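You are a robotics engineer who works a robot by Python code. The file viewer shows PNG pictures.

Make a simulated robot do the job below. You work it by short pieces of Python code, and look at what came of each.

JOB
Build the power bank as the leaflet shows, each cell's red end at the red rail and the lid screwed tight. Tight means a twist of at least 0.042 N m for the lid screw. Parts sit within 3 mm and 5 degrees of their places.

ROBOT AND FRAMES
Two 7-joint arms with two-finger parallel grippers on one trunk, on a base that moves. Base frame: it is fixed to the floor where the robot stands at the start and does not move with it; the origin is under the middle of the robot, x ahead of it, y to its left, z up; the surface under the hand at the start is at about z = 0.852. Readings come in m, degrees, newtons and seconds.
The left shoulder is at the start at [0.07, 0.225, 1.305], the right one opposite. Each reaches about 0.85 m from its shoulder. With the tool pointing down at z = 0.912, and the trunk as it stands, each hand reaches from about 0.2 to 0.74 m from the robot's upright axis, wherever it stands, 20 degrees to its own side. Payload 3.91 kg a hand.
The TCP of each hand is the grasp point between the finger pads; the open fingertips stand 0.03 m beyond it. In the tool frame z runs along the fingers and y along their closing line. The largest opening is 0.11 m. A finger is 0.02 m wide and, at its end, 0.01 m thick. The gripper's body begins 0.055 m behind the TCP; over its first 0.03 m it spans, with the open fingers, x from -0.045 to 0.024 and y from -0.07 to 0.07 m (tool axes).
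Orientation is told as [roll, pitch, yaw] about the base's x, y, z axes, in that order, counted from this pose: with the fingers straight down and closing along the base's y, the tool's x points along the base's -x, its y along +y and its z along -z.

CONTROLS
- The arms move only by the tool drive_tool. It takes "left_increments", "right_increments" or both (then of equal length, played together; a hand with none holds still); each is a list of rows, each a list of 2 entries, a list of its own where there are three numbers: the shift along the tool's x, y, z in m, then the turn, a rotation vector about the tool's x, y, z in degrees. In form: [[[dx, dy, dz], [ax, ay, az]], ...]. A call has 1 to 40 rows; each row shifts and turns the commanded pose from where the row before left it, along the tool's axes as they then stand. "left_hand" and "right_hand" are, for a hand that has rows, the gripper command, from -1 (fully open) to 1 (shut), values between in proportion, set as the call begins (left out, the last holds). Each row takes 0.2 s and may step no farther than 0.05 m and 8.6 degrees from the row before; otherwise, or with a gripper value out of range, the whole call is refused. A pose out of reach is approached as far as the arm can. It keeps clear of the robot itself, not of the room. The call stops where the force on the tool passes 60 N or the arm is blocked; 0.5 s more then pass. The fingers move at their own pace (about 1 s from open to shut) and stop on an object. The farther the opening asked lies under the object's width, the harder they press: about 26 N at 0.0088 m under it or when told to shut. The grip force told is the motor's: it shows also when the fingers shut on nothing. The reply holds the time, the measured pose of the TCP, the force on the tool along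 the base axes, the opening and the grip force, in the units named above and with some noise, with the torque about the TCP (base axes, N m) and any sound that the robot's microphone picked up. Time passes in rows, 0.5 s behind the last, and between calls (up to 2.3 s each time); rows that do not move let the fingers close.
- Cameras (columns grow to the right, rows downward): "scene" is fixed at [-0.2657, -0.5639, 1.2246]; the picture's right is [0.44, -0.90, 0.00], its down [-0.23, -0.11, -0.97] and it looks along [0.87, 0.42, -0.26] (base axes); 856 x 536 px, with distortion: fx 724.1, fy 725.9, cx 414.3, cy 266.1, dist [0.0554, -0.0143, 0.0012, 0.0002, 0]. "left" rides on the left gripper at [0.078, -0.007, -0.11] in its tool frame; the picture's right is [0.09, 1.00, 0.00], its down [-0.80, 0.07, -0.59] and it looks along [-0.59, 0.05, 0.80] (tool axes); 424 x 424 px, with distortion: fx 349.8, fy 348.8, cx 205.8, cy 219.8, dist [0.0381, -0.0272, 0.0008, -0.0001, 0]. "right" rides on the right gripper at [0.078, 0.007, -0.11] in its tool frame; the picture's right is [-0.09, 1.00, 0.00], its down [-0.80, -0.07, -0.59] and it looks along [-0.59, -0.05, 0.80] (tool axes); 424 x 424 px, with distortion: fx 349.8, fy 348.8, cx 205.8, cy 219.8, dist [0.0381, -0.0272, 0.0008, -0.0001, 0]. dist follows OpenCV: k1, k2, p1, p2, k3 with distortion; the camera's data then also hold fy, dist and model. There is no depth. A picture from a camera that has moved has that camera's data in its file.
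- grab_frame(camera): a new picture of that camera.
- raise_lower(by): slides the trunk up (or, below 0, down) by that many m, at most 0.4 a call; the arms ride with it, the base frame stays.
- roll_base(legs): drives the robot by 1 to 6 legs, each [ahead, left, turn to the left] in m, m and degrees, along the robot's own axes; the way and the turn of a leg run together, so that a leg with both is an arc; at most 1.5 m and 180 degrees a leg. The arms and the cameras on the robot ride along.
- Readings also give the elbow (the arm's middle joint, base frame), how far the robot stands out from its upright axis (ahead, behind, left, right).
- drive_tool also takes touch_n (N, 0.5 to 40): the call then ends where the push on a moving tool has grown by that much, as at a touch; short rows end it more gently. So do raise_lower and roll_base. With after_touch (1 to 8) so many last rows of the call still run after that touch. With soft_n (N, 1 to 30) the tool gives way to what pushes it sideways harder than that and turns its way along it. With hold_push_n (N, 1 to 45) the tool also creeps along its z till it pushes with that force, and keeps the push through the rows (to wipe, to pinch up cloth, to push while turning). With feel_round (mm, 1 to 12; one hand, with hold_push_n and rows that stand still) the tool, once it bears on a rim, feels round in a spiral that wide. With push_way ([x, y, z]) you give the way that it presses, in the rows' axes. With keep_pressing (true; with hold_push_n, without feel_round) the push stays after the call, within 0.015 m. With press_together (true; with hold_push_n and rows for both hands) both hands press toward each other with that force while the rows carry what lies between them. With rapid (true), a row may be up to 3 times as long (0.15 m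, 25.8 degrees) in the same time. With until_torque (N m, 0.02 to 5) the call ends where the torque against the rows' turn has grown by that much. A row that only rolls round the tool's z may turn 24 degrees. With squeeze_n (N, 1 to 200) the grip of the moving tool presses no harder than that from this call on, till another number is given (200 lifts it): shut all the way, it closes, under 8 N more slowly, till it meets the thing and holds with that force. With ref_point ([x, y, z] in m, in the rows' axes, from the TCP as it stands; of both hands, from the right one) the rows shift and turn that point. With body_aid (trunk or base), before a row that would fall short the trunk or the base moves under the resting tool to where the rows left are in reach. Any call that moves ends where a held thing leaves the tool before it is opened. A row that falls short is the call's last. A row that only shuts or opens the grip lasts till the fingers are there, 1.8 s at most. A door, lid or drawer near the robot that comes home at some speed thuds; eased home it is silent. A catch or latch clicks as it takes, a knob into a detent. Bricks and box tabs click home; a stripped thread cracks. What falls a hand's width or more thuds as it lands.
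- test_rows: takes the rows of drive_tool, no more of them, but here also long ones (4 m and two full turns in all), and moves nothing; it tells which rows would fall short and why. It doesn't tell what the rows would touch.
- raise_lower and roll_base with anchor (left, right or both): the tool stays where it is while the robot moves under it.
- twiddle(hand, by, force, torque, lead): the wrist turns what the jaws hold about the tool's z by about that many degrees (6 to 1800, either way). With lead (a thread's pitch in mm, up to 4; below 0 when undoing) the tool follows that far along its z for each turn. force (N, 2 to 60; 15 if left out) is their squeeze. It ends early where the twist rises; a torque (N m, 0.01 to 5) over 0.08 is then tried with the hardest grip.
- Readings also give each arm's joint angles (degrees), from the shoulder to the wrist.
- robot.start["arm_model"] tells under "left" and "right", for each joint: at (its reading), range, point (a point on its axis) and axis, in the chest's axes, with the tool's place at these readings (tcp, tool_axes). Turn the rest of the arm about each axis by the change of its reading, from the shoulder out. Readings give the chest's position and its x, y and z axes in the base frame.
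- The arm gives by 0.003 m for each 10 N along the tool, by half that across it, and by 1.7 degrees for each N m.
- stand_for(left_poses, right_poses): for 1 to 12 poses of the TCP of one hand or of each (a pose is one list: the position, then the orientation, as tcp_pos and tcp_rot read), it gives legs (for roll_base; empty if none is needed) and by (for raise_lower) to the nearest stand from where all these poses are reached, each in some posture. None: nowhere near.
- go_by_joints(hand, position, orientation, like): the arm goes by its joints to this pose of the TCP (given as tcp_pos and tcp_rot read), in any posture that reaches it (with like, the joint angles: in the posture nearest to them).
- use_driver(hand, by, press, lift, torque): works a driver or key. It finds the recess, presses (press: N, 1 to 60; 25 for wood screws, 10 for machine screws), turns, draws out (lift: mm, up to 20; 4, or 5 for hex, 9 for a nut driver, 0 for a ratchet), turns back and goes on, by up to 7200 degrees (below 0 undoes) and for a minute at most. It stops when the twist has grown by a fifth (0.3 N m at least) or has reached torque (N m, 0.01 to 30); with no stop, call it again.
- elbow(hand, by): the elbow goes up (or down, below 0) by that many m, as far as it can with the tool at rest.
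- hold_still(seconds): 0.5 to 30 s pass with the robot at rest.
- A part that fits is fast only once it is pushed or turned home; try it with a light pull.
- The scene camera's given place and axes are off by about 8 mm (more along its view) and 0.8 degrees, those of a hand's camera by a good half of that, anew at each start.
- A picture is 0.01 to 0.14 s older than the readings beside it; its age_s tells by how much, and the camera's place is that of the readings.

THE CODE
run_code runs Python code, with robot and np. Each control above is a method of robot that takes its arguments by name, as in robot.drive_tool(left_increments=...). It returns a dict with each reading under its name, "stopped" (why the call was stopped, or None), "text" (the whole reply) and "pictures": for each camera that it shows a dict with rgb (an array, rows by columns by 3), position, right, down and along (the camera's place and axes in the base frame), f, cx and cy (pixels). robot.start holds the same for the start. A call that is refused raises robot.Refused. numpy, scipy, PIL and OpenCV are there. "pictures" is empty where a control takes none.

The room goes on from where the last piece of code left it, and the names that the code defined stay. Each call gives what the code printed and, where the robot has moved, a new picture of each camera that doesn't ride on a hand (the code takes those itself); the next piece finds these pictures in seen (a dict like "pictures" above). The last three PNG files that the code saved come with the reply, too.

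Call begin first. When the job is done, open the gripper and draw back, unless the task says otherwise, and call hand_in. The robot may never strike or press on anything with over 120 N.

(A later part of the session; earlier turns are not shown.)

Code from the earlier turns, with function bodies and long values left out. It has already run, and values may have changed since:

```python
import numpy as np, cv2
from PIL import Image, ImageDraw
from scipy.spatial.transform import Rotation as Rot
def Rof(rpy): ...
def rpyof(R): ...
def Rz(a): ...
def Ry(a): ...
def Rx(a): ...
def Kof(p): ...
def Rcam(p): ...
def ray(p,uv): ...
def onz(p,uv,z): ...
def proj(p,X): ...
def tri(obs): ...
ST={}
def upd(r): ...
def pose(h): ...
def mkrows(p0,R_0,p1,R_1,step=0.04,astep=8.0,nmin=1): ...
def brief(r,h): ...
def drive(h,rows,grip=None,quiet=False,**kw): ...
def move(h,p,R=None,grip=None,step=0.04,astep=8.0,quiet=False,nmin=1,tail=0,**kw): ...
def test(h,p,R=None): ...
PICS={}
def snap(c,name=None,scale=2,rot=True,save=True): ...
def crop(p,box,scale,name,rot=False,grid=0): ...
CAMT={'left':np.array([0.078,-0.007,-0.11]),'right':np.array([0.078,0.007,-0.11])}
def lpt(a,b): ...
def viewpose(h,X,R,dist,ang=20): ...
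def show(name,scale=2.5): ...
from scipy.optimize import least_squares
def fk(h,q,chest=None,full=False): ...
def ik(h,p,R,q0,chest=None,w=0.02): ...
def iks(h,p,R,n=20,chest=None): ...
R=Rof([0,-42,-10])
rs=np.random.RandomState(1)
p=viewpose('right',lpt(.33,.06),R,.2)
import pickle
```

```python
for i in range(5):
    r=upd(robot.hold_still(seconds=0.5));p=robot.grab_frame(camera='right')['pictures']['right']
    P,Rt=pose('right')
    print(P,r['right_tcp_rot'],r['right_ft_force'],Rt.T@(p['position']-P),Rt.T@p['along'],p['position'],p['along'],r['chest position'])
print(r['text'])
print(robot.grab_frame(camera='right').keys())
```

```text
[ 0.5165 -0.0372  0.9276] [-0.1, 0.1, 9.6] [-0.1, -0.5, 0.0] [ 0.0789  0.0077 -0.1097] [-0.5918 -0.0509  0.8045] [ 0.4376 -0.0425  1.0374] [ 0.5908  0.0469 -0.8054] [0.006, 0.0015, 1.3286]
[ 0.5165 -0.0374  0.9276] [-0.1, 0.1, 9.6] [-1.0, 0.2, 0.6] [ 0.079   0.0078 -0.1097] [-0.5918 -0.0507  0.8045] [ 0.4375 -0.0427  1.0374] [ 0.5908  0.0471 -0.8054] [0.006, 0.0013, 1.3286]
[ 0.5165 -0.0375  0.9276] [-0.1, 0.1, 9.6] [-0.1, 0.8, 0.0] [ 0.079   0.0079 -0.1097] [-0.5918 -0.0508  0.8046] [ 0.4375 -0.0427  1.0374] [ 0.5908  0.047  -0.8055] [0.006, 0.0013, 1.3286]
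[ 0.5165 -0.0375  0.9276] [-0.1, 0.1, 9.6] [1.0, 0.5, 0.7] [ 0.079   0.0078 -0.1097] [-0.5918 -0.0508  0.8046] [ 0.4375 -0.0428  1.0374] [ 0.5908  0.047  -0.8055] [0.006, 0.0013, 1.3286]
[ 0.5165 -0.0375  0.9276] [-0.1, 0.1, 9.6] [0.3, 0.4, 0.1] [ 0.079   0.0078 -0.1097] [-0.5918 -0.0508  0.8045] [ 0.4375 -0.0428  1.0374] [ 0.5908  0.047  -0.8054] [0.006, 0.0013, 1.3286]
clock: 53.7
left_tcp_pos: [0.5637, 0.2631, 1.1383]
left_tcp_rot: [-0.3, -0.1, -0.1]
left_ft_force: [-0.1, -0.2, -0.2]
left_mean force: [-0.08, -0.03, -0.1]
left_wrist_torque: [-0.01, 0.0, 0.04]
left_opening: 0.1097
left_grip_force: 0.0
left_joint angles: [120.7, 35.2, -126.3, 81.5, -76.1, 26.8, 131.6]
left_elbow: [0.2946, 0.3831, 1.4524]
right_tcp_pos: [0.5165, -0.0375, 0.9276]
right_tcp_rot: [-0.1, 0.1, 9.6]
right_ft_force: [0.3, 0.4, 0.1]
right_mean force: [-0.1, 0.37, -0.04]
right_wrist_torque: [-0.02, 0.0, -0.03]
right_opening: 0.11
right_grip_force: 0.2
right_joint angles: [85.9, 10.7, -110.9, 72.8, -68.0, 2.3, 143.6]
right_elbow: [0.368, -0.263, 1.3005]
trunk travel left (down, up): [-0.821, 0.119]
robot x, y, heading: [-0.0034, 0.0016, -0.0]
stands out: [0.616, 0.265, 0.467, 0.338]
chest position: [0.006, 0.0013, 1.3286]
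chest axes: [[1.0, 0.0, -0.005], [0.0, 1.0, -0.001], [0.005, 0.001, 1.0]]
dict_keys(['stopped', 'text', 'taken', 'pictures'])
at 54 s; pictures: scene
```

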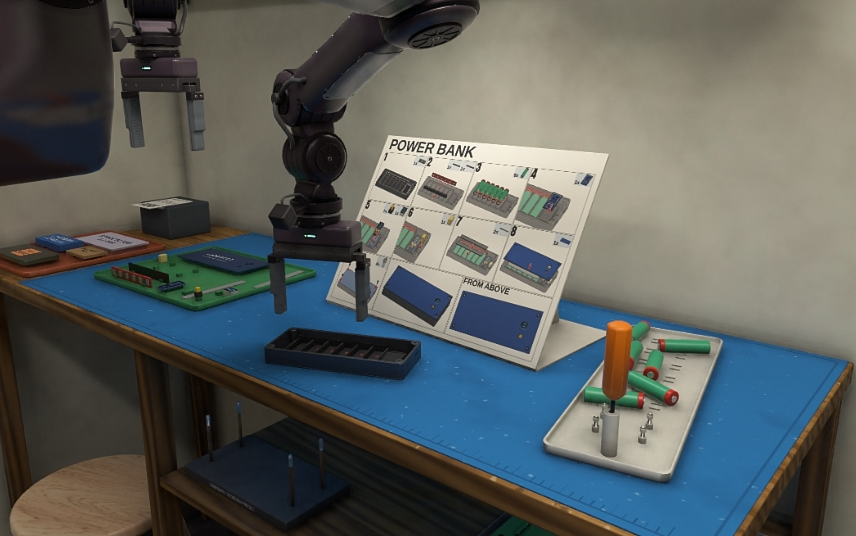

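```python
for n,p in PICS.items():
    if 'tcp' in p:
        Rt=Rof(p['rot']);print(n,p['cam'],Rt.T@(p['position']-p['tcp']),Rt.T@p['along'],Rt.T@p['right'],p['age_s'])
```

```text
L1 left [ 0.0793 -0.0058 -0.1104] [-0.5921  0.0518  0.8042] [0.0882 0.9961 0.0008] 0.042
L2 left [ 0.0792 -0.0044 -0.1103] [-0.5932  0.0526  0.8034] [ 0.0876  0.9961 -0.0004] 0.034
L5 left [ 0.079  -0.0058 -0.1103] [-0.5931  0.0509  0.8035] [0.0878 0.9961 0.0016] 0.035
L6 left [ 0.0786 -0.0055 -0.1115] [-0.5942  0.0477  0.8029] [0.0845 0.9964 0.0032] 0.042
L9 left [ 0.0788 -0.0049 -0.1119] [-0.5922  0.0512  0.8041] [0.0879 0.9961 0.0013] 0.019
L10 left [ 0.0779 -0.0053 -0.1116] [-0.5941  0.0539  0.8026] [ 0.0883  0.9961 -0.0016] 0.026
L3 right [ 0.0777  0.0067 -0.1107] [-0.5921 -0.0516  0.8042] [-0.0885  0.9961 -0.0012] 0.036
L4 right [ 0.0769  0.0073 -0.1093] [-0.5894 -0.0534  0.8062] [-0.0896  0.996   0.0005] 0.026
L8 right [ 0.0775  0.0063 -0.1099] [-0.5919 -0.0507  0.8045] [-0.0879  0.9962 -0.0018] 0.049
L7 right [ 0.079   0.0072 -0.1103] [-0.5928 -0.0529  0.8036] [-0.0898  0.996  -0.0006] 0.04
P7_0 right [ 0.0777  0.0064 -0.1108] [-0.592  -0.0516  0.8043] [-0.0875  0.9961 -0.0007] 0.028
P7_1 right [ 0.0795  0.005  -0.1112] [-0.593  -0.053   0.8035] [-0.0877  0.9962  0.001 ] 0.047
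P7_2 right [ 0.0779  0.0074 -0.1098] [-0.592  -0.052   0.8043] [-0.0875  0.9962  0.0001] 0.034
P7_3 right [ 0.0764  0.006  -0.1095] [-0.5908 -0.0527  0.8051] [-0.0882  0.996   0.0004] 0.054
P7_4 right [ 0.0778  0.0051 -0.1105] [-0.5928 -0.0519  0.8037] [-0.089   0.996  -0.0014] 0.023
P7_5 right [ 0.0765  0.0075 -0.1097] [-0.5915 -0.054   0.8045] [-0.0879  0.9961  0.0022] 0.042
P8_0 right [ 0.0776  0.0085 -0.1114] [-0.5898 -0.0521  0.8059] [-0.0884  0.9962 -0.0002] 0.033
P8_1 right [ 0.0773  0.0077 -0.1102] [-0.5904 -0.0527  0.8053] [-0.089   0.996  -0.0001] 0.039
P8_2 right [ 0.0773  0.0054 -0.1092] [-0.5912 -0.0503  0.805 ] [-0.0865  0.9963 -0.0011] 0.025
P8_3 right [ 0.0782  0.0071 -0.1102] [-0.5915 -0.0565  0.8044] [-0.0892  0.996   0.0044] 0.045
P8_4 right [ 0.0789  0.0082 -0.1104] [-0.5917 -0.0558  0.8042] [-0.0893  0.996   0.0035] 0.047
P8_5 right [ 0.0762  0.0077 -0.1092] [-0.5904 -0.0528  0.8053] [-0.0886  0.9961  0.0003] 0.051
L11 right [ 0.0777  0.0078 -0.1102] [-0.5911 -0.052   0.8049] [-0.087   0.9962  0.0003] 0.024
C1 right [ 0.0775  0.0073 -0.1091] [-0.5927 -0.054   0.8036] [-0.0912  0.9959 -0.0004] 0.042
C2 right [ 0.0765  0.009  -0.1083] [-0.5912 -0.0523  0.8048] [-0.0888  0.9961 -0.0004] 0.031
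C3 right [ 0.079   0.0079 -0.1096] [-0.5925 -0.0516  0.8039] [-0.0871  0.9962 -0.0002] 0.037
at 54 s; pictures: none, as the robot has not moved
```

```python
src4=r'''
def settle(t=0.6):
    return upd(robot.hold_still(seconds=t))
def unrot(x,y,s=3): # coordinates in a show() picture to pixels
    return (424-(x+.5)/s-.5, 285-(y+.5)/s-.5)
def viewpose(h,X,R,dist,ang=20,side=0):
    d=R@np.array([-np.sin(np.radians(ang)),np.sin(np.radians(side)),np.cos(np.radians(ang))]);d/=np.linalg.norm(d)
    return np.array(X)-dist*d-R@CAMT[h]
'''
open('h4.py','w').write(src4);exec(src4)
C=np.array([0.482,-0.08,0.856])
rs=np.random.RandomState(2)
k=0
for yaw in (5,45,90,135,180,225,270):
    for j in range(3):
        tilt=[12,-2,5][j]
        R=Rz(yaw+rs.uniform(-5,5))@Rof([rs.uniform(-8,8),tilt,0])
        d=[.25,.21,.23][j]
        p=viewpose('right',C,R,d,ang=17+rs.uniform(-2,3),side=rs.uniform(-6,6))
        t=test('right',p,R)
        if 'every' not in t: print(yaw,j,t[:150]);continue
        move('right',p,R,step=.03,astep=8,quiet=True);settle(1.0)
        snap('right',f'CR{k}',save=False);k+=1
print(k,ST['right_joint angles'])
def sheet(names,name,cols=5,s=0.8):
    w,h=int(424*s),int(285*s)
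    im=Image.new('RGB',(w*cols,h*((len(names)+cols-1)//cols)))
    for i,n in enumerate(names): im.paste(Image.fromarray(PICS[n]['rgb'][:285]).resize((w,h)),(w*(i%cols),h*(i//cols)))
    im.save(name+'.png')
sheet([f'CR{i}' for i in range(k)],'sheet')
```

```text
21 [100.1, 19.9, -125.2, 86.1, -57.0, 20.0, -114.0]
at 100 s; pictures: scene, sheet.png
```

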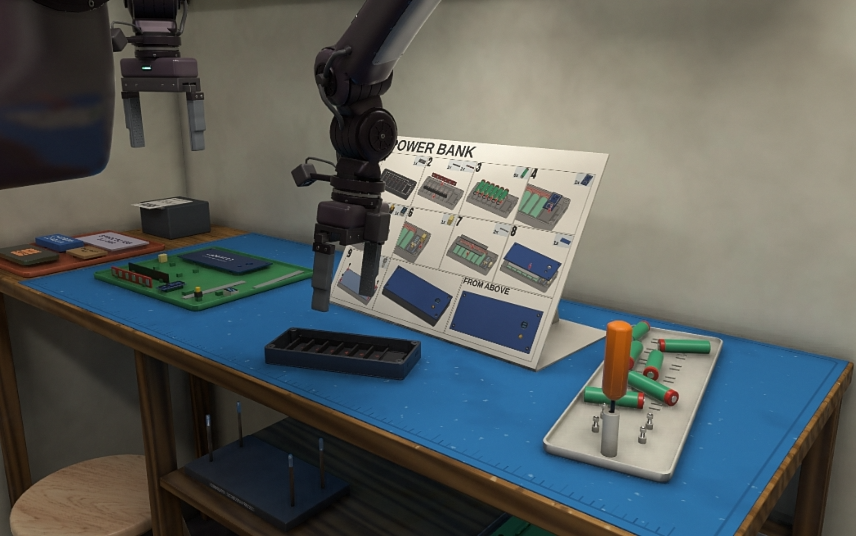

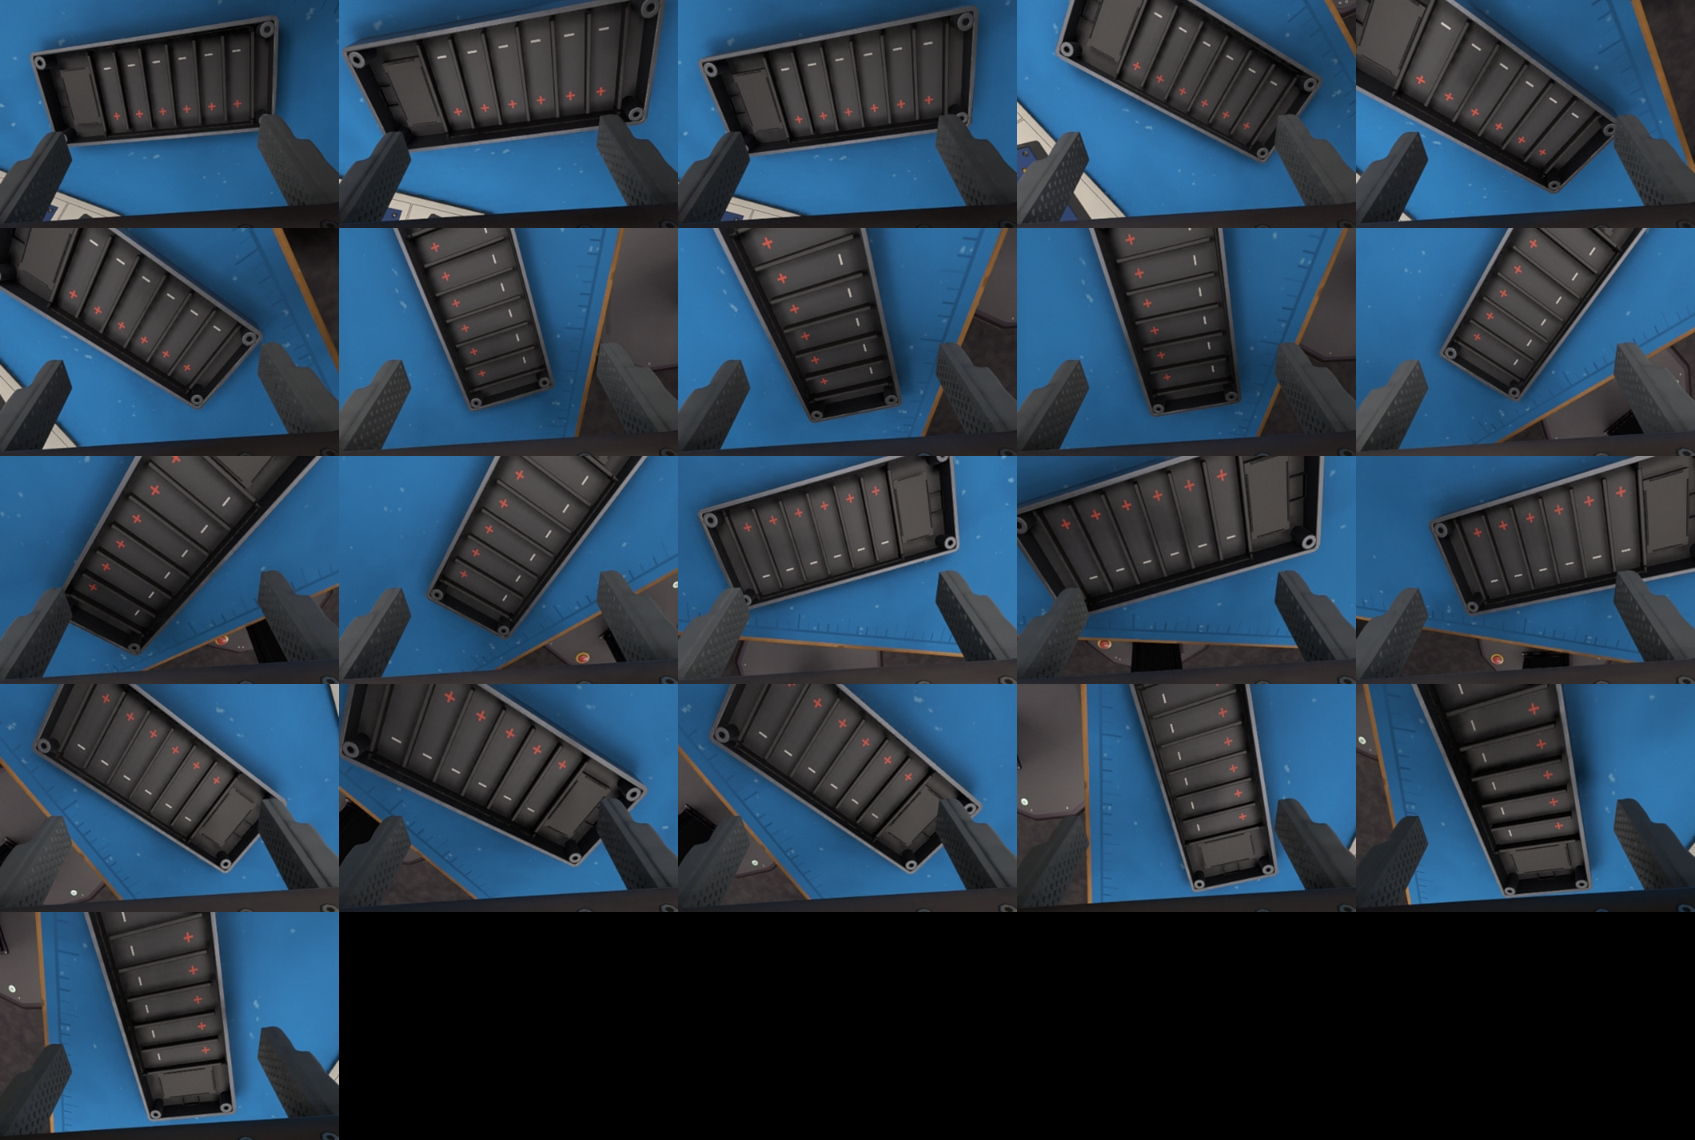

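```python
from scipy import ndimage as ndi
def blobs(score,thr,amin,amax):
    lab,n=ndi.label(score>thr);out=[]
    for i,sl in enumerate(ndi.find_objects(lab)):
        m=lab==i+1;a=m.sum()
        if a<amin or a>amax: continue
        if sl[0].start<2 or sl[1].start<2 or sl[1].stop>422 or sl[0].stop>262: continue
        m2=ndi.binary_dilation(m,iterations=1);w=np.clip(score-thr*.4,0,None)*m2
        yy,xx=np.indices(score.shape);out.append(((w*xx).sum()/w.sum(),(w*yy).sum()/w.sum(),a))
    return np.array(out).reshape(-1,3)
def marks(p):
    im=p['rgb'].astype(float);r,g,b=im[...,0],im[...,1],im[...,2]
    red=blobs(r-np.maximum(g,b),30,12,250)
    mn=im.min(2);th=mn-cv2.morphologyEx(mn,cv2.MORPH_OPEN,np.ones((9,9)))
    wh=blobs(th,50,10,150)
    gray=im.mean(2);bh=cv2.morphologyEx(gray,cv2.MORPH_CLOSE,cv2.getStructuringElement(cv2.MORPH_ELLIPSE,(13,13)))-gray
    dk=blobs(bh,42,10,130)
    return red,wh,dk
p=PICS['CR0'];red,wh,dk=marks(p)
print(red,wh,dk)
```

```text
[[296.4885 129.0892  51.    ]
 [264.2874 132.6675  56.    ]
 [233.1321 135.8779  49.    ]
 [203.2019 138.9284  46.    ]
 [173.9329 141.9751  51.    ]
 [145.7398 144.7042  46.    ]] [[328.0519  37.9555  48.    ]
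 [343.8585  53.0798  46.    ]
 [295.2082  62.9367  18.    ]
 [260.5972  67.8609  19.    ]
 [ 50.4633  78.3436 133.    ]
 [227.316   72.4959  21.    ]
 [195.0667  76.9229  20.    ]
 [163.7713  81.1684  19.    ]
 [133.6018  85.1923  19.    ]
 [342.233  119.2215 124.    ]
 [ 61.3392 145.507   18.    ]
 [ 82.0228 172.2246  10.    ]
 [ 72.1509 240.8557  11.    ]
 [ 67.1522 252.8286  51.    ]] [[325.3597  28.7651  21.    ]
 [333.9253  36.0336  41.    ]
 [340.1817  45.1203  11.    ]
 [ 49.8848  70.2208  56.    ]
 [ 49.3389  78.1739  37.    ]
 [ 47.1381  87.246   23.    ]
 [ 85.5905 177.6389  15.    ]]
at 100 s; pictures: none, as the robot has not moved
```

```python
p=PICS['CR0']
plus0=onz(p,red[:,:2],.856);minus0=onz(p,wh[[2,3,5,6,7,8],:2],.856)
X0=np.r_[plus0,minus0];print(X0)
def collect(names,X0,tol=9):
    obs=[]
    for n in names:
        p=PICS[n];red,wh,dk=marks(p);uv=proj(p,X0)
        for i in range(12):
            c=red if i<6 else wh
            if len(c)==0: continue
            d=np.linalg.norm(c[:,:2]-uv[i],axis=1);j=d.argmin()
            if d[j]<tol: obs.append((n,i,c[j,:2]))
    return obs
namesR=[f'CR{i}' for i in range(21)]
obs=collect(namesR,X0,14);print(len(obs))
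def camof(p,x,mode):
    q=dict(p)
    if mode=='cam':
        Rc=Rcam(p);U,_,V=np.linalg.svd(Rc);Rc=U@V;pos=np.array(p['position'])
    else:
        Rt=Rof(p['rot']);Rc=Rt@RCT[p['cam']];pos=p['tcp']+Rt@CAMT[p['cam']]
    pos=pos+Rc@x[:3];Rc=Rc@Rot.from_rotvec(x[3:6]).as_matrix()
    q['position']=pos;q['right'],q['down'],q['along']=Rc.T
    return q
RCT={};CT0={}
for h in('left','right'):
    ps=[p for p in PICS.values() if p.get('cam')==h]
    RCT[h]=Rot.from_matrix([Rof(p['rot']).T@Rcam(p) for p in ps]).mean().as_matrix()
    CT0[h]=np.mean([Rof(p['rot']).T@(p['position']-p['tcp']) for p in ps],0);print(RCT[h],CT0[h])
def res(x,mode,obs):
    X=x[6:].reshape(-1,3);cs={n:camof(PICS[n],x,mode) for n in set(o[0] for o in obs)}
    out=np.zeros((len(obs),2))
    for n,c in cs.items():
        uv=proj(c,X)
        for k,o in enumerate(obs):
            if o[0]==n: out[k]=uv[o[1]]-o[2]
    return out.ravel()
for mode in('cam','tcp'):
    s=least_squares(res,np.r_[np.zeros(6),X0.ravel()],args=(mode,obs),loss='soft_l1',f_scale=1,x_scale=.001)
    print(mode,np.sqrt(np.mean(s.fun**2)),np.median(np.abs(s.fun)),s.x[:3],np.degrees(s.x[3:6]));print(s.x[6:].reshape(-1,3))
    if mode=='cam': sR=s
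```

```text
[[ 0.4976 -0.0211  0.856 ]
 [ 0.5009 -0.0424  0.856 ]
 [ 0.5042 -0.0637  0.856 ]
 [ 0.5073 -0.0849  0.856 ]
 [ 0.5106 -0.1062  0.856 ]
 [ 0.5138 -0.1274  0.856 ]
 [ 0.457  -0.0273  0.856 ]
 [ 0.4602 -0.0485  0.856 ]
 [ 0.4635 -0.0697  0.856 ]
 [ 0.4667 -0.091   0.856 ]
 [ 0.47   -0.1124  0.856 ]
 [ 0.4732 -0.1337  0.856 ]]
239
[[ 0.0874 -0.8003 -0.5932]
 [ 0.9962  0.0707  0.0514]
 [ 0.0008 -0.5954  0.8034]] [ 0.0788 -0.0053 -0.111 ]
[[-0.0884 -0.801  -0.5921]
 [ 0.9961 -0.071  -0.0527]
 [ 0.0001 -0.5944  0.8042]] [ 0.0777  0.0069 -0.1099]
cam 0.9368866609405586 0.5536257896862935 [ 0.0018 -0.0017 -0.0047] [-0.6721 -0.165   0.4464]
[[ 0.499  -0.018   0.853 ]
 [ 0.5023 -0.0397  0.8526]
 [ 0.5054 -0.0616  0.8525]
 [ 0.5085 -0.0834  0.8525]
 [ 0.5117 -0.1053  0.8525]
 [ 0.5147 -0.1272  0.8525]
 [ 0.4573 -0.0238  0.8525]
 [ 0.4604 -0.0457  0.8526]
 [ 0.4635 -0.0675  0.8524]
 [ 0.4667 -0.0894  0.8524]
 [ 0.4698 -0.1113  0.8524]
 [ 0.473  -0.1332  0.8525]]
tcp 0.9854106670233717 0.4981374379682677 [ 0.0012  0.0021 -0.0078] [-0.3006  0.0214  0.2775]
[[ 0.4985 -0.0176  0.8551]
 [ 0.5018 -0.0396  0.8552]
 [ 0.505  -0.0617  0.8552]
 [ 0.5083 -0.0836  0.8552]
 [ 0.5115 -0.1057  0.8552]
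 [ 0.5149 -0.1277  0.8552]
 [ 0.4564 -0.0237  0.855 ]
 [ 0.4597 -0.0458  0.8552]
 [ 0.4629 -0.0678  0.8551]
 [ 0.4662 -0.0898  0.8552]
 [ 0.4695 -0.1119  0.8553]
 [ 0.4727 -0.1339  0.8552]]
at 100 s; pictures: none, as the robot has not moved
```

```python
def patch(c,X,half=0.006,res=0.0002,ax=None):
    n=int(round(half/res));g=np.arange(-n,n+1)*res
    ex,ey=(np.array([1.,0,0]),np.array([0,1.,0])) if ax is None else ax
    P=np.array(X)+g[None,:,None]*ex+g[:,None,None]*ey
    uv=proj(c,P.reshape(-1,3)).reshape(len(g),len(g),2).astype(np.float32)
    return cv2.remap(c['rgb'],uv[...,0],uv[...,1],cv2.INTER_CUBIC),uv
def findring(c,X,r1=0.0018,r2=0.0042,search=0.004,res=0.0002):
    im,uv=patch(c,X,r2+search,res)
    if uv[...,0].min()<-6 or uv[...,0].max()>430 or uv[...,1].min()<-6 or uv[...,1].max()>260: return None,0
    g=im.astype(np.float32).mean(2);n=int(round(r2/res));yy,xx=np.mgrid[-n:n+1,-n:n+1]*res;rr=np.hypot(xx,yy)
    T=np.where(rr<r1,0.,1.).astype(np.float32);T=cv2.GaussianBlur(T,(0,0),1.5);M=(rr<=r2).astype(np.float32)
    m=cv2.matchTemplate(g,T,cv2.TM_CCOEFF_NORMED,mask=M);m=np.nan_to_num(m,posinf=0,neginf=0)
    iy,ix=np.unravel_index(m.argmax(),m.shape)
    if not(0<iy<m.shape[0]-1 and 0<ix<m.shape[1]-1): return None,0
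    dx=.5*(m[iy,ix-1]-m[iy,ix+1])/(m[iy,ix-1]-2*m[iy,ix]+m[iy,ix+1]);dy=.5*(m[iy-1,ix]-m[iy+1,ix])/(m[iy-1,ix]-2*m[iy,ix]+m[iy+1,ix])
    ns=(m.shape[0]-1)/2
    return np.array(X)+np.array([ix+dx-ns,iy+dy-ns,0])*res,m.max()
cs={n:camof(PICS[n],sR.x,'cam') for n in namesR}
H0=np.r_[onz(cs['CR0'],[(333.9,36),(49.3,78.2)],.876),onz(cs['CR14'],[((1439-1356)/.8,(526-456)/.8)],.876)[None],onz(cs['CR12'],[((943-678)/.8,(457-456)/.8)],.876)[None]]
print(H0)
H0[3]=H0[2]+H0[1]-H0[0]
hobs=[]
for it in range(2):
    hobs=[]
    for i in range(4):
        ob=[]
        for n in namesR:
            X,sc=findring(cs[n],H0[i],search=.005 if it==0 else .003)
            if sc>.85: ob.append((cs[n],proj(cs[n],X)));hobs.append((n,12+i,proj(cs[n],X)))
        if len(ob)>2:
            H0[i],e=tri(ob);print(i,len(ob),H0[i],np.std(e))
def specks(p):
    im=p['rgb'].astype(float);r=im[...,0];bg=cv2.medianBlur(p['rgb'],15).astype(float)
    blue=(bg[...,2]>bg[...,0]+70);blue=ndi.binary_erosion(blue,iterations=7)
    return blobs(cv2.GaussianBlur(r-bg[...,0],(0,0),.7)*blue,22,5,120)
allp=[]
for n in namesR:
    b=specks(PICS[n])
    for k in range(len(b)): allp.append((n,b[k,:2],onz(cs[n],b[k,:2],.850)))
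P=np.array([a[2] for a in allp]);print(len(P))
from scipy.cluster.hierarchy import fclusterdata
lab=fclusterdata(P[:,:2],.0035,criterion='distance',method='average')
sobs=[];SX=[]
for l in set(lab):
    idx=np.where(lab==l)[0]
    if len(idx)>=4 and len(set(allp[i][0] for i in idx))==len(idx):
        X,e=tri([(cs[allp[i][0]],allp[i][1]) for i in idx])
        for i in idx: sobs.append((allp[i][0],16+len(SX),allp[i][1]))
        SX.append(X)
SX=np.array(SX);print(len(SX),np.median(SX[:,2]))
```

```text
[[ 0.4423 -0.0068  0.876 ]
 [ 0.4681 -0.1823  0.876 ]
 [ 0.5117  0.0018  0.876 ]
 [ 0.5323 -0.1733  0.876 ]]
0 14 [ 0.4427 -0.0055  0.8725] 0.8460894438171271
1 8 [ 0.4687 -0.1835  0.8732] 1.0103951887751643
2 7 [0.508  0.0035 0.8725] 0.9108193216740046
3 4 [ 0.5338 -0.1748  0.8726] 0.7389815626928726
0 14 [ 0.4427 -0.0055  0.8725] 0.8455993527115087
1 10 [ 0.4687 -0.1835  0.8735] 0.9682329265212996
2 11 [0.5079 0.0038 0.8725] 0.8901782716803983
3 6 [ 0.5332 -0.1742  0.874 ] 1.090489186863706
119
11 0.8508319637988329
at 100 s; pictures: none, as the robot has not moved
```

```python
def fproj(c_pos,Rc,X,p):
    c=(X-c_pos)@Rc;x=c[:,0]/c[:,2];y=c[:,1]/c[:,2];k1,k2,p1,p2,k3=p['dist'];r2=x*x+y*y;d=1+k1*r2+k2*r2*r2
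    return np.c_[p['f']*(x*d+2*p1*x*y+p2*(r2+2*x*x))+p['cx'],p['fy']*(y*d+p1*(r2+2*y*y)+2*p2*x*y)+p['cy']]
def orth(R): U,_,V=np.linalg.svd(R);return U@V
def toolreads(p):
    h=p['cam'];R1=Rof(p['rot']);p1=p['tcp']
    R2=orth(Rcam(p))@RCT[h].T;p2=np.array(p['position'])-R2@CAMT[h]
    return (p1,R1),(p2,R2)
def BA(names,obs,X0,h,sp=(.0007,.0007),sr=(.1,.1)):
    nv=len(names);by={n:(np.array([o[1] for o in obs if o[0]==n]),np.array([o[2] for o in obs if o[0]==n])) for n in names}
    rd={n:toolreads(PICS[n]) for n in names}
    def f(x,det=False):
        X=x[6+6*nv:].reshape(-1,3);o=[];e=[]
        Rm=RCT[h]@Rot.from_rotvec(x[3:6]).as_matrix();pm=CAMT[h]+x[:3]
        dR=Rot.from_rotvec(x[6:6+6*nv].reshape(-1,6)[:,3:]).as_matrix()
        for k,n in enumerate(names):
            (p1,R1),(p2,R2)=rd[n];d=x[6+6*k:12+6*k];P=p1+d[:3];Rt=dR[k]@R1
            ids,uv=by[n];o.append(((fproj(P+Rt@pm,Rt@Rm,X[ids],PICS[n])-uv)/.2).ravel())
            D=Rt@R2.T;r2=.5*np.array([D[2,1]-D[1,2],D[0,2]-D[2,0],D[1,0]-D[0,1]])
            e.append(np.r_[d[:3],np.degrees(d[3:]),P-p2,np.degrees(r2),Rt@pm+P-(p2+R2@pm)])
        e=np.array(e)
        if det: return np.concatenate(o)*.2,e
        return np.r_[np.concatenate(o),(e[:,:3]/sp[0]).ravel(),(e[:,3:6]/sr[0]).ravel(),(e[:,12:15]/sp[1]).ravel(),(e[:,9:12]/sr[1]).ravel()]
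    s=least_squares(f,np.r_[np.zeros(6+6*nv),X0.ravel()],loss='soft_l1',f_scale=2,x_scale=.001,max_nfev=40)
    o,e=f(s.x,True)
    return s,o,e
XA=np.r_[sR.x[6:].reshape(-1,3),H0,SX];obsR=obs+hobs+sobs
s,o,e=BA(namesR,obsR,XA,'right')
print('px',o.std(),np.median(np.abs(o)));print(s.x[:3],np.degrees(s.x[3:6]))
e2=e.copy();e2[:,[0,1,2,6,7,8,12,13,14]]*=1000
np.set_printoptions(precision=2);print(e2);print(e2.std(0));np.set_printoptions(precision=4)
print(s.x[6+6*21:].reshape(-1,3))
```

```text
px 0.07140185439566549 0.04409540680020996
[ 0.0016  0.0027 -0.0059] [-0.0861 -0.2567  0.1292]
[[ 1.27  0.42 -0.51  0.11 -0.05  0.   -0.18  0.14 -0.3  -0.02  0.01 -0.04 -0.14  0.23 -0.3 ]
 [ 0.79  0.08  0.08 -0.03  0.06  0.04 -0.87 -0.17  0.64 -0.02 -0.05  0.04 -0.97 -0.2   0.57]
 [-0.04  0.16 -0.82 -0.02  0.01 -0.01 -1.18 -0.14  0.31  0.05  0.    0.1  -1.2  -0.37  0.32]
 [ 0.1   0.41  0.54  0.02  0.01 -0.02 -0.66  0.32  0.23 -0.02  0.05  0.   -0.55  0.36  0.28]
 [-0.4   1.35 -0.24  0.04 -0.04 -0.01  0.02 -0.22 -0.67 -0.05  0.04  0.    0.11 -0.12 -0.57]
 [ 0.74 -0.27  0.43 -0.02  0.   -0.11  0.5  -0.89 -0.48 -0.03 -0.01 -0.06  0.44 -0.77 -0.48]
 [ 0.55 -1.15  0.25 -0.09  0.01  0.   -0.4  -0.5  -0.04 -0.03  0.03 -0.02 -0.35 -0.43 -0.01]
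 [ 0.49  0.18 -1.02  0.08 -0.   -0.01  0.42 -0.15 -0.01 -0.07 -0.09  0.01  0.26 -0.01  0.07]
 [-0.53  0.44  0.6   0.07  0.05  0.03 -0.08 -0.59  0.09 -0.08 -0.01  0.01 -0.1  -0.43  0.18]
 [-0.46  0.13 -0.46  0.05 -0.1   0.02  0.43  0.18 -0.32 -0.    0.04 -0.03  0.5   0.17 -0.34]
 [ 1.01  0.12  0.05  0.02  0.02  0.01 -0.49 -0.95  0.84 -0.06  0.02 -0.06 -0.53 -0.89  0.88]
 [ 0.24  1.21  0.01 -0.06  0.01  0.05  0.01  0.04  0.44  0.05 -0.01 -0.02 -0.04 -0.09  0.4 ]
 [ 0.12 -0.62 -0.39 -0.15  0.13  0.01 -1.36 -0.62 -0.01  0.02 -0.01  0.01 -1.38 -0.67 -0.  ]
 [ 0.44  1.01 -0.16  0.01  0.04 -0.03  0.83 -0.93  0.53 -0.04 -0.07  0.04  0.69 -0.8   0.64]
 [ 0.01  0.1  -0.63  0.01 -0.01  0.07 -0.51  0.42  0.26  0.05  0.07 -0.07 -0.4   0.23  0.15]
 [-1.62  0.34  0.63  0.05  0.07  0.04  0.96  0.26 -0.22  0.   -0.03  0.09  0.82  0.32 -0.19]
 [-0.01  0.02 -0.15 -0.03  0.13 -0.05 -0.63  0.2   0.52 -0.03 -0.04 -0.1  -0.63  0.14  0.55]
 [-0.05 -0.11  0.32  0.03  0.02 -0.11 -0.22 -0.82  0.11 -0.05 -0.03 -0.07 -0.24 -0.78  0.11]
 [ 0.34 -0.36  0.53 -0.01  0.01  0.03 -0.39  0.04  0.32  0.01  0.02  0.07 -0.42  0.04  0.32]
 [ 0.08  0.17 -0.43 -0.03 -0.04  0.02  1.03 -0.11 -1.15  0.07 -0.04  0.03  0.91 -0.22 -1.04]
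 [ 0.14  0.59 -0.01 -0.01 -0.02  0.   -0.5   0.31 -0.46  0.07  0.04  0.07 -0.5   0.18 -0.39]]
[0.6  0.56 0.47 0.06 0.05 0.04 0.65 0.44 0.47 0.04 0.04 0.06 0.61 0.4  0.45]
[[ 0.4986 -0.0178  0.8545]
 [ 0.5019 -0.0397  0.8546]
 [ 0.5051 -0.0616  0.8546]
 [ 0.5083 -0.0834  0.8546]
 [ 0.5116 -0.1053  0.8546]
 [ 0.5148 -0.1272  0.8546]
 [ 0.4568 -0.024   0.8546]
 [ 0.46   -0.0458  0.8546]
 [ 0.4633 -0.0677  0.8546]
 [ 0.4665 -0.0896  0.8546]
 [ 0.4698 -0.1115  0.8547]
 [ 0.473  -0.1333  0.8546]
 [ 0.4424 -0.006   0.875 ]
 [ 0.4689 -0.1839  0.8752]
 [ 0.5071  0.0035  0.8751]
 [ 0.5335 -0.1744  0.8751]
 [ 0.4132 -0.1232  0.8527]
 [ 0.3914 -0.1057  0.8526]
 [ 0.4138  0.0055  0.8525]
 [ 0.4292  0.0272  0.8525]
 [ 0.399  -0.0592  0.8526]
 [ 0.423  -0.0405  0.8527]
 [ 0.5727 -0.0406  0.8525]
 [ 0.5522 -0.1146  0.8526]
 [ 0.5559 -0.1013  0.8526]
 [ 0.5538 -0.0895  0.8525]
 [ 0.4672 -0.2206  0.8527]]
at 100 s; pictures: none, as the robot has not moved
```

```python
xR=s.x[:6].copy();LM=s.x[6+6*21:].reshape(-1,3).copy()
move('right',[0.46,-0.15,1.05],Rof([0,0,180]),quiet=True)
move('right',[0.42,-0.36,1.12],Rof([0,0,90]),step=.03)
move('left',[0.50,0.05,1.05],Rof([0,0,0]),step=.03)
rs=np.random.RandomState(3)
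k=0
for yaw in (5,-45,-90,-135,-180,-225,-270):
    for j in range(3):
        tilt=[20,-4,8][j]
        R=Rz(yaw+rs.uniform(-5,5))@Rof([rs.uniform(-12,12),tilt,0])
        d=[.25,.215,.23][j]
        p=viewpose('left',C,R,d,ang=18+rs.uniform(-2,3),side=rs.uniform(-6,6))
        t=test('left',p,R)
        if 'every' not in t: print(yaw,j,t[:150]);continue
        move('left',p,R,step=.03,astep=8,quiet=True);settle(1.0)
        snap('left',f'CL{k}',save=False);k+=1
print(k,ST['left_joint angles'])
namesL=[f'CL{i}' for i in range(k)]
sheet(namesL,'sheet')
```

```text
right p=[ 0.4193 -0.361   1.1213] rot=[0.0, -0.2, 90.0] F=[0.3, 0.2, 0.1] T=[0.01, -0.04, 0.01] open=0.11 gf=0.1 j=[138.6, 68.5, -135.7, 112.4, -84.3, 15.1, 37.9]
left p=[0.5011 0.0499 1.048 ] rot=[0.2, 0.0, 0.1] F=[-0.4, 0.1, 0.8] T=[-0.01, -0.01, 0.01] open=0.1097 gf=0.1 j=[106.3, 15.6, -114.7, 89.3, -70.1, 15.7, 163.1]
5 0 left hand would fall short: row 4 (row 4: the arm would meet the robot's body; short by 0.038 m and 5.0 degrees; the last pose is in reach with the tr
-45 0 left hand would fall short: row 3, 4, 5, 6 (row 3: the arm would meet the robot's body; short by 0.005 m and 8.0 degrees; no clear posture reaches the
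-90 0 left hand would fall short: row 1, 2, 3, 4, 5, 6 (row 1: the arm would meet the robot's body; short by 0.006 m and 7.0 degrees; no clear posture reach
-135 0 left hand would fall short: row 3, 4, 5, 6 (row 3: the arm would meet the robot's body; short by 0.003 m and 4.0 degrees; no clear posture reaches the
-180 1 left hand would fall short: row 4 (row 4: the arm would meet the robot's body; short by 0.013 m and 6.0 degrees; no clear posture reaches the last pos
16 [100.3, -1.6, -126.2, 75.6, -48.7, 21.5, -101.8]
at 151 s; pictures: scene, sheet.png
```

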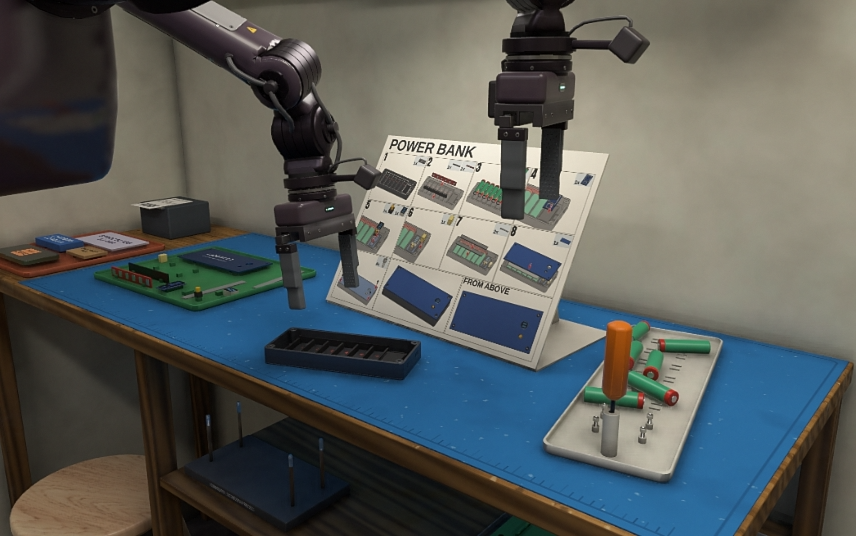

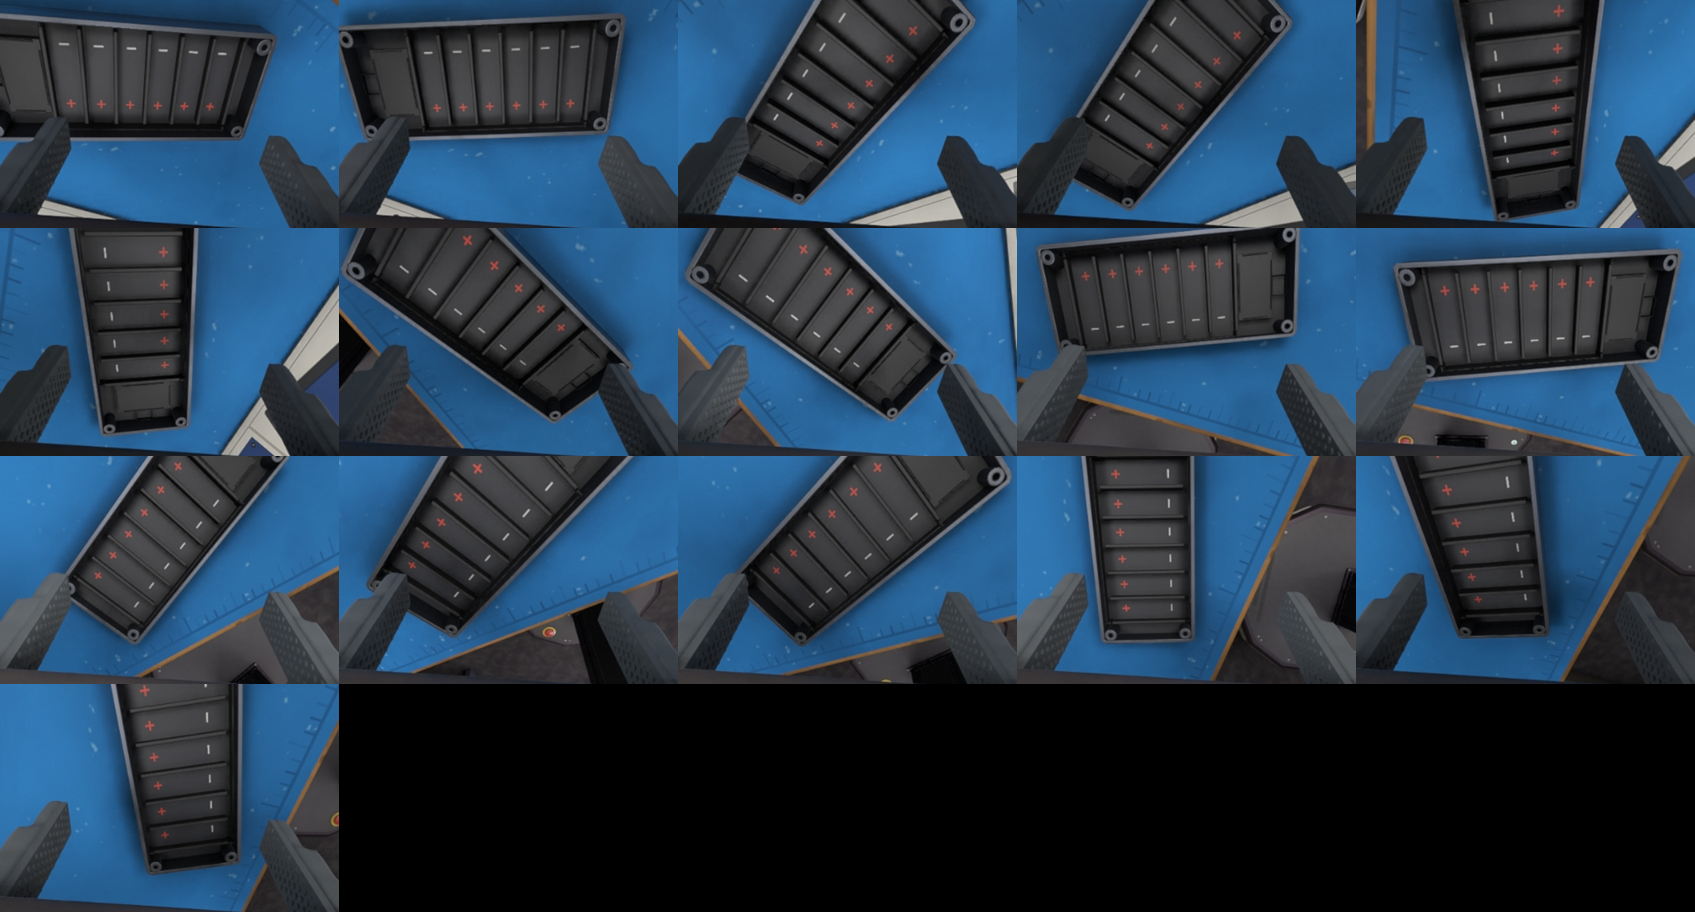

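```python
RCT['left']=Rot.from_matrix([Rof(PICS[n]['rot']).T@Rcam(PICS[n]) for n in namesL]).mean().as_matrix()
def pnp(p,X,uv,c0=None):
    c0=c0 or p;P0=np.array(c0['position']);Rc0=orth(Rcam(c0))
    f=lambda x:(fproj(P0+x[:3],Rc0@Rot.from_rotvec(x[3:]).as_matrix(),X,p)-uv).ravel()
    s=least_squares(f,np.zeros(6),loss='soft_l1',f_scale=.3,x_scale=.001)
    q=dict(p);q['position']=P0+s.x[:3];q['right'],q['down'],q['along']=(Rc0@Rot.from_rotvec(s.x[3:]).as_matrix()).T
    return q,s.fun
obsL=[]
for n in namesL:
    ob=collect([n],LM[:12],16)
    c,e=pnp(PICS[n],LM[[o[1] for o in ob]],np.array([o[2] for o in ob]))
    keep=np.abs(e.reshape(-1,2)).max(1)<.7
    obsL+=[o for o,k_ in zip(ob,keep) if k_]
    for i in range(12,16):
        X,sc=findring(c,LM[i],search=.002)
        if sc>.85: obsL.append((n,i,proj(c,X)))
    b=specks(PICS[n]);uv=proj(c,LM[16:])
    for i in range(len(uv)):
        if len(b):
            d=np.linalg.norm(b[:,:2]-uv[i],axis=1)
            if d.min()<1.5: obsL.append((n,16+i,b[d.argmin(),:2]))
    print(n,len(ob),keep.sum(),e.std().round(2),end='; ')
def BA2(names,obs,X0,x0):
    nv=len(names);by={n:(np.array([o[1] for o in obs if o[0]==n]),np.array([o[2] for o in obs if o[0]==n])) for n in names}
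    rd={n:toolreads(PICS[n]) for n in names}
    def f(x,det=False):
        X=x[12+6*nv:].reshape(-1,3);o=[];e=[]
        M={h:(RCT[h]@Rot.from_rotvec(x[6*i+3:6*i+6]).as_matrix(),CAMT[h]+x[6*i:6*i+3]) for i,h in enumerate(('left','right'))}
        dR=Rot.from_rotvec(x[12:12+6*nv].reshape(-1,6)[:,3:]).as_matrix()
        for k,n in enumerate(names):
            Rm,pm=M[PICS[n]['cam']]
            (p1,R1),(p2,R2)=rd[n];d=x[12+6*k:18+6*k];P=p1+d[:3];Rt=dR[k]@R1
            ids,uv=by[n];o.append(((fproj(P+Rt@pm,Rt@Rm,X[ids],PICS[n])-uv)/.12).ravel())
            D=Rt@R2.T;r2=.5*np.array([D[2,1]-D[1,2],D[0,2]-D[2,0],D[1,0]-D[0,1]])
            e.append(np.r_[d[:3],np.degrees(d[3:]),np.degrees(r2),Rt@pm+P-(p2+R2@pm)])
        e=np.array(e)
        if det: return np.concatenate(o)*.12,e
        return np.r_[np.concatenate(o),(e[:,:3]/.00055).ravel(),(e[:,3:6]/.06).ravel(),(e[:,9:12]/.00055).ravel(),(e[:,6:9]/.05).ravel()]
    s=least_squares(f,np.r_[x0,np.zeros(6*nv),X0.ravel()],loss='soft_l1',f_scale=2,x_scale=.001,max_nfev=30)
    return (s,)+f(s.x,True)
s2,o,e=BA2(namesL+namesR,obsL+obsR,LM,np.r_[np.zeros(6),xR])
cov=np.linalg.inv(s2.jac.T@s2.jac);sd=np.sqrt(np.diag(cov))
print('\npx',o.std());print(s2.x[:3],np.degrees(s2.x[3:6]),s2.x[6:9],np.degrees(s2.x[9:12]));print(sd[:12]*1000)
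print(e[:16].std(0)*1000,e[16:].std(0)*1000,e[:16].mean(0)*1000)
LM=s2.x[12+6*37:].reshape(-1,3).copy();print(LM[:18])
MOUNT={h:(RCT[h]@Rot.from_rotvec(s2.x[6*i+3:6*i+6]).as_matrix(),CAMT[h]+s2.x[6*i:6*i+3]) for i,h in enumerate(('left','right'))}
CAMS={}
for k,n in enumerate(namesL+namesR):
    p=PICS[n];d=s2.x[12+6*k:18+6*k];Rt=Rot.from_rotvec(d[3:]).as_matrix()@Rof(p['rot']);P=p['tcp']+d[:3];Rm,pm=MOUNT[p['cam']]
    q=dict(p);q['position']=P+Rt@pm;q['right'],q['down'],q['along']=(Rt@Rm).T;CAMS[n]=q
print(np.linalg.norm(LM[5]-LM[0])/5,np.linalg.norm(LM[6]-LM[0]),np.linalg.norm(LM[13]-LM[12]),np.linalg.norm(LM[14]-LM[12]))
```

```text
CL0 12 12 0.08; CL1 12 12 0.12; CL2 11 11 0.05; CL3 11 11 0.05; CL4 12 12 0.12; CL5 10 10 0.07; CL6 11 11 0.07; CL7 11 11 0.06; CL8 12 12 0.11; CL9 12 12 0.09; CL10 12 12 0.06; CL11 11 11 0.05; CL12 12 12 0.05; CL13 12 12 0.08; CL14 10 10 0.08; CL15 10 10 0.11; 
px 0.0825216061693917
[ 0.0022 -0.0023 -0.0006] [-0.243   0.1529 -0.2328] [ 0.0014  0.0026 -0.0041] [-0.0947 -0.1906  0.0302]
[0.2991 0.1627 0.9207 0.3872 0.8978 1.363  0.2918 0.152  0.9415 0.3727 0.8964 1.3534]
[ 0.4421  0.5943  0.6163 49.0601 51.973  77.7058 43.0229 38.4839 55.2344  0.4666  0.513   0.6683] [ 0.6528  0.5531  0.469  61.5335 52.9371 45.9905 36.5504 34.4704 53.4816  0.6545  0.4196  0.4724] [ -0.1368   0.3491   0.5192 -33.7338 -19.1339  -2.4132   7.9082   5.3577  -1.5544   0.4953  -0.8777  -0.5071]
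[[ 0.4983 -0.0177  0.8532]
 [ 0.5016 -0.0396  0.8533]
 [ 0.5049 -0.0614  0.8533]
 [ 0.5081 -0.0832  0.8533]
 [ 0.5114 -0.105   0.8533]
 [ 0.5147 -0.1269  0.8533]
 [ 0.4566 -0.024   0.8533]
 [ 0.4598 -0.0458  0.8533]
 [ 0.4631 -0.0676  0.8533]
 [ 0.4664 -0.0894  0.8532]
 [ 0.4697 -0.1113  0.8532]
 [ 0.473  -0.1331  0.8533]
 [ 0.4422 -0.0061  0.8737]
 [ 0.4689 -0.1836  0.8739]
 [ 0.5067  0.0036  0.8738]
 [ 0.5334 -0.174   0.8737]
 [ 0.4133 -0.1231  0.8514]
 [ 0.3914 -0.1056  0.8512]]
0.02207805991355386 0.04216733839299773 0.17951704079522446 0.06521860634396737
at 151 s; pictures: none, as the robot has not moved
```

```python
sc=0.022/0.022078
cen=np.array([0.485,-0.08,1.075])
LM=cen+(LM-cen)*sc
for n in CAMS: CAMS[n]['position']=cen+(CAMS[n]['position']-cen)*sc
# refit mounts from the visual poses
for h,names in(('left',namesL),('right',namesR)):
    pm=[];
    for n in names:
        (p1,R1),(p2,R2)=toolreads(PICS[n]);Rt=Rcam(CAMS[n])@MOUNT[h][0].T
        pm.append(Rt.T@(CAMS[n]['position']-(p1+p2)/2))
    print(h,np.mean(pm,0),MOUNT[h][1],np.std(pm,0));MOUNT[h]=(MOUNT[h][0],np.mean(pm,0))
ZM=LM[16:,2].mean();print('mat',ZM)
O=LM[12:16].mean(0);ex=LM[13]+LM[15]-LM[12]-LM[14];ex[2]=0;ex/=np.linalg.norm(ex);ey=np.cross([0,0,1],ex)
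CO=np.array([O[0],O[1],ZM]);CRm=np.array([ex,ey,[0,0,1]]).T
def c2b(v): return CO+np.array(v)@CRm.T/1000
def b2c(X): return (np.array(X)-CO)@CRm*1000
print(CO,np.degrees(np.arctan2(ex[1],ex[0])));LMC=b2c(LM);print(LMC.round(2))
def ortho(c,O,ex,ey,xr,yr,res,gain=1,gamma=1):
    gx=np.arange(xr[0],xr[1],res);gy=np.arange(yr[1],yr[0],-res)
    P=np.array(O)+gx[None,:,None]*np.array(ex)/1000+gy[:,None,None]*np.array(ey)/1000
    uv=fproj(np.array(c['position']),Rcam(c),P.reshape(-1,3),c).reshape(len(gy),len(gx),2).astype(np.float32)
    im=cv2.remap(c['rgb'],uv[...,0],uv[...,1],cv2.INTER_CUBIC).astype(float)
    return np.clip(255*(im/255*gain)**gamma,0,255)
def gridimg(im,xr,yr,res,step=10,lines=True):
    I=Image.fromarray(im.astype(np.uint8));d=ImageDraw.Draw(I,'RGBA')
    for x in np.arange(np.ceil(xr[0]/step)*step,xr[1],step):
        u=(x-xr[0])/res;d.line([(u,0),(u,I.height if lines else 8)],fill=(255,255,0,70 if lines else 255));d.text((u+2,2),f'{x:g}',fill=(255,255,0))
    for y in np.arange(np.ceil(yr[0]/step)*step,yr[1],step):
        v=(yr[1]-y)/res;d.line([(0,v),(I.width if lines else 8,v)],fill=(255,255,0,70 if lines else 255));d.text((2,v+1),f'{y:g}',fill=(255,255,0))
    return I
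def cview(c,z,xr=(-105,105),yr=(-50,50),res=.125,gain=1,gamma=1,step=10,lines=True):
    return gridimg(ortho(c,c2b([0,0,z]),CRm[:,0],CRm[:,1],xr,yr,res,gain,gamma),xr,yr,res,step,lines)
def stack(ims,name,cols=1):
    w=max(i.width for i in ims);h=max(i.height for i in ims)
    I=Image.new('RGB',(w*cols,h*((len(ims)+cols-1)//cols)))
    for k,i in enumerate(ims): I.paste(i,(w*(k%cols),h*(k//cols)))
    I.save(name+'.png')
stack([cview(CAMS['CR1'],2,gain=1.3,gamma=.6,lines=False),cview(CAMS['CL9'],2,gain=1.3,gamma=.6,lines=False)],'a')
stack([cview(CAMS['CR0'],24,gain=1.3,gamma=.6,lines=False),cview(CAMS['CL8'],24,gain=1.3,gamma=.6,lines=False)],'b')
for n in('CR0','CR1','CL8','CL9'): print(n,b2c(CAMS[n]['position']))
```

```text
left [ 0.08   -0.0093 -0.1106] [ 0.0802 -0.0093 -0.1106] [0.0004 0.0005 0.0005]
right [ 0.0792  0.0096 -0.1141] [ 0.0794  0.0096 -0.1141] [0.0005 0.0004 0.0004]
mat 0.8520603249043542
[ 0.4878 -0.09    0.8521] -81.43088542407658
[[ -69.68   21.05    1.95]
 [ -47.66   21.07    2.01]
 [ -25.65   21.06    1.98]
 [  -3.7    21.04    2.  ]
 [  18.31   21.03    2.  ]
 [  40.32   21.03    2.01]
 [ -69.7   -20.97    2.03]
 [ -47.72  -20.98    2.04]
 [ -25.76  -20.98    2.02]
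 [  -3.74  -20.99    1.96]
 [  18.24  -21.      1.96]
 [  40.2   -21.01    2.07]
 [ -89.48  -32.49   22.35]
 [  89.4   -32.48   22.51]
 [ -89.41   32.49   22.45]
 [  89.49   32.48   22.34]
 [  21.52  -78.33    0.12]
 [   1.09  -97.28   -0.02]
 [-105.02  -58.97   -0.13]
 [-124.2   -40.62   -0.2 ]
 [ -43.54  -82.98   -0.  ]
 [ -58.36  -56.65    0.06]
 [ -36.43   90.56    0.03]
 [  33.41   59.64    0.05]
 [  20.83   65.19    0.01]
 [   8.89   64.84   -0.04]
 [ 125.21  -39.48    0.12]]
CR0 [-49.5849 -28.1706 255.3051]
CR1 [-22.9861 -69.3833 206.719 ]
CL8 [  3.2387 -20.5162 255.2847]
CL9 [-40.2438  47.3877 228.2542]
at 151 s; pictures: a.png, b.png
```

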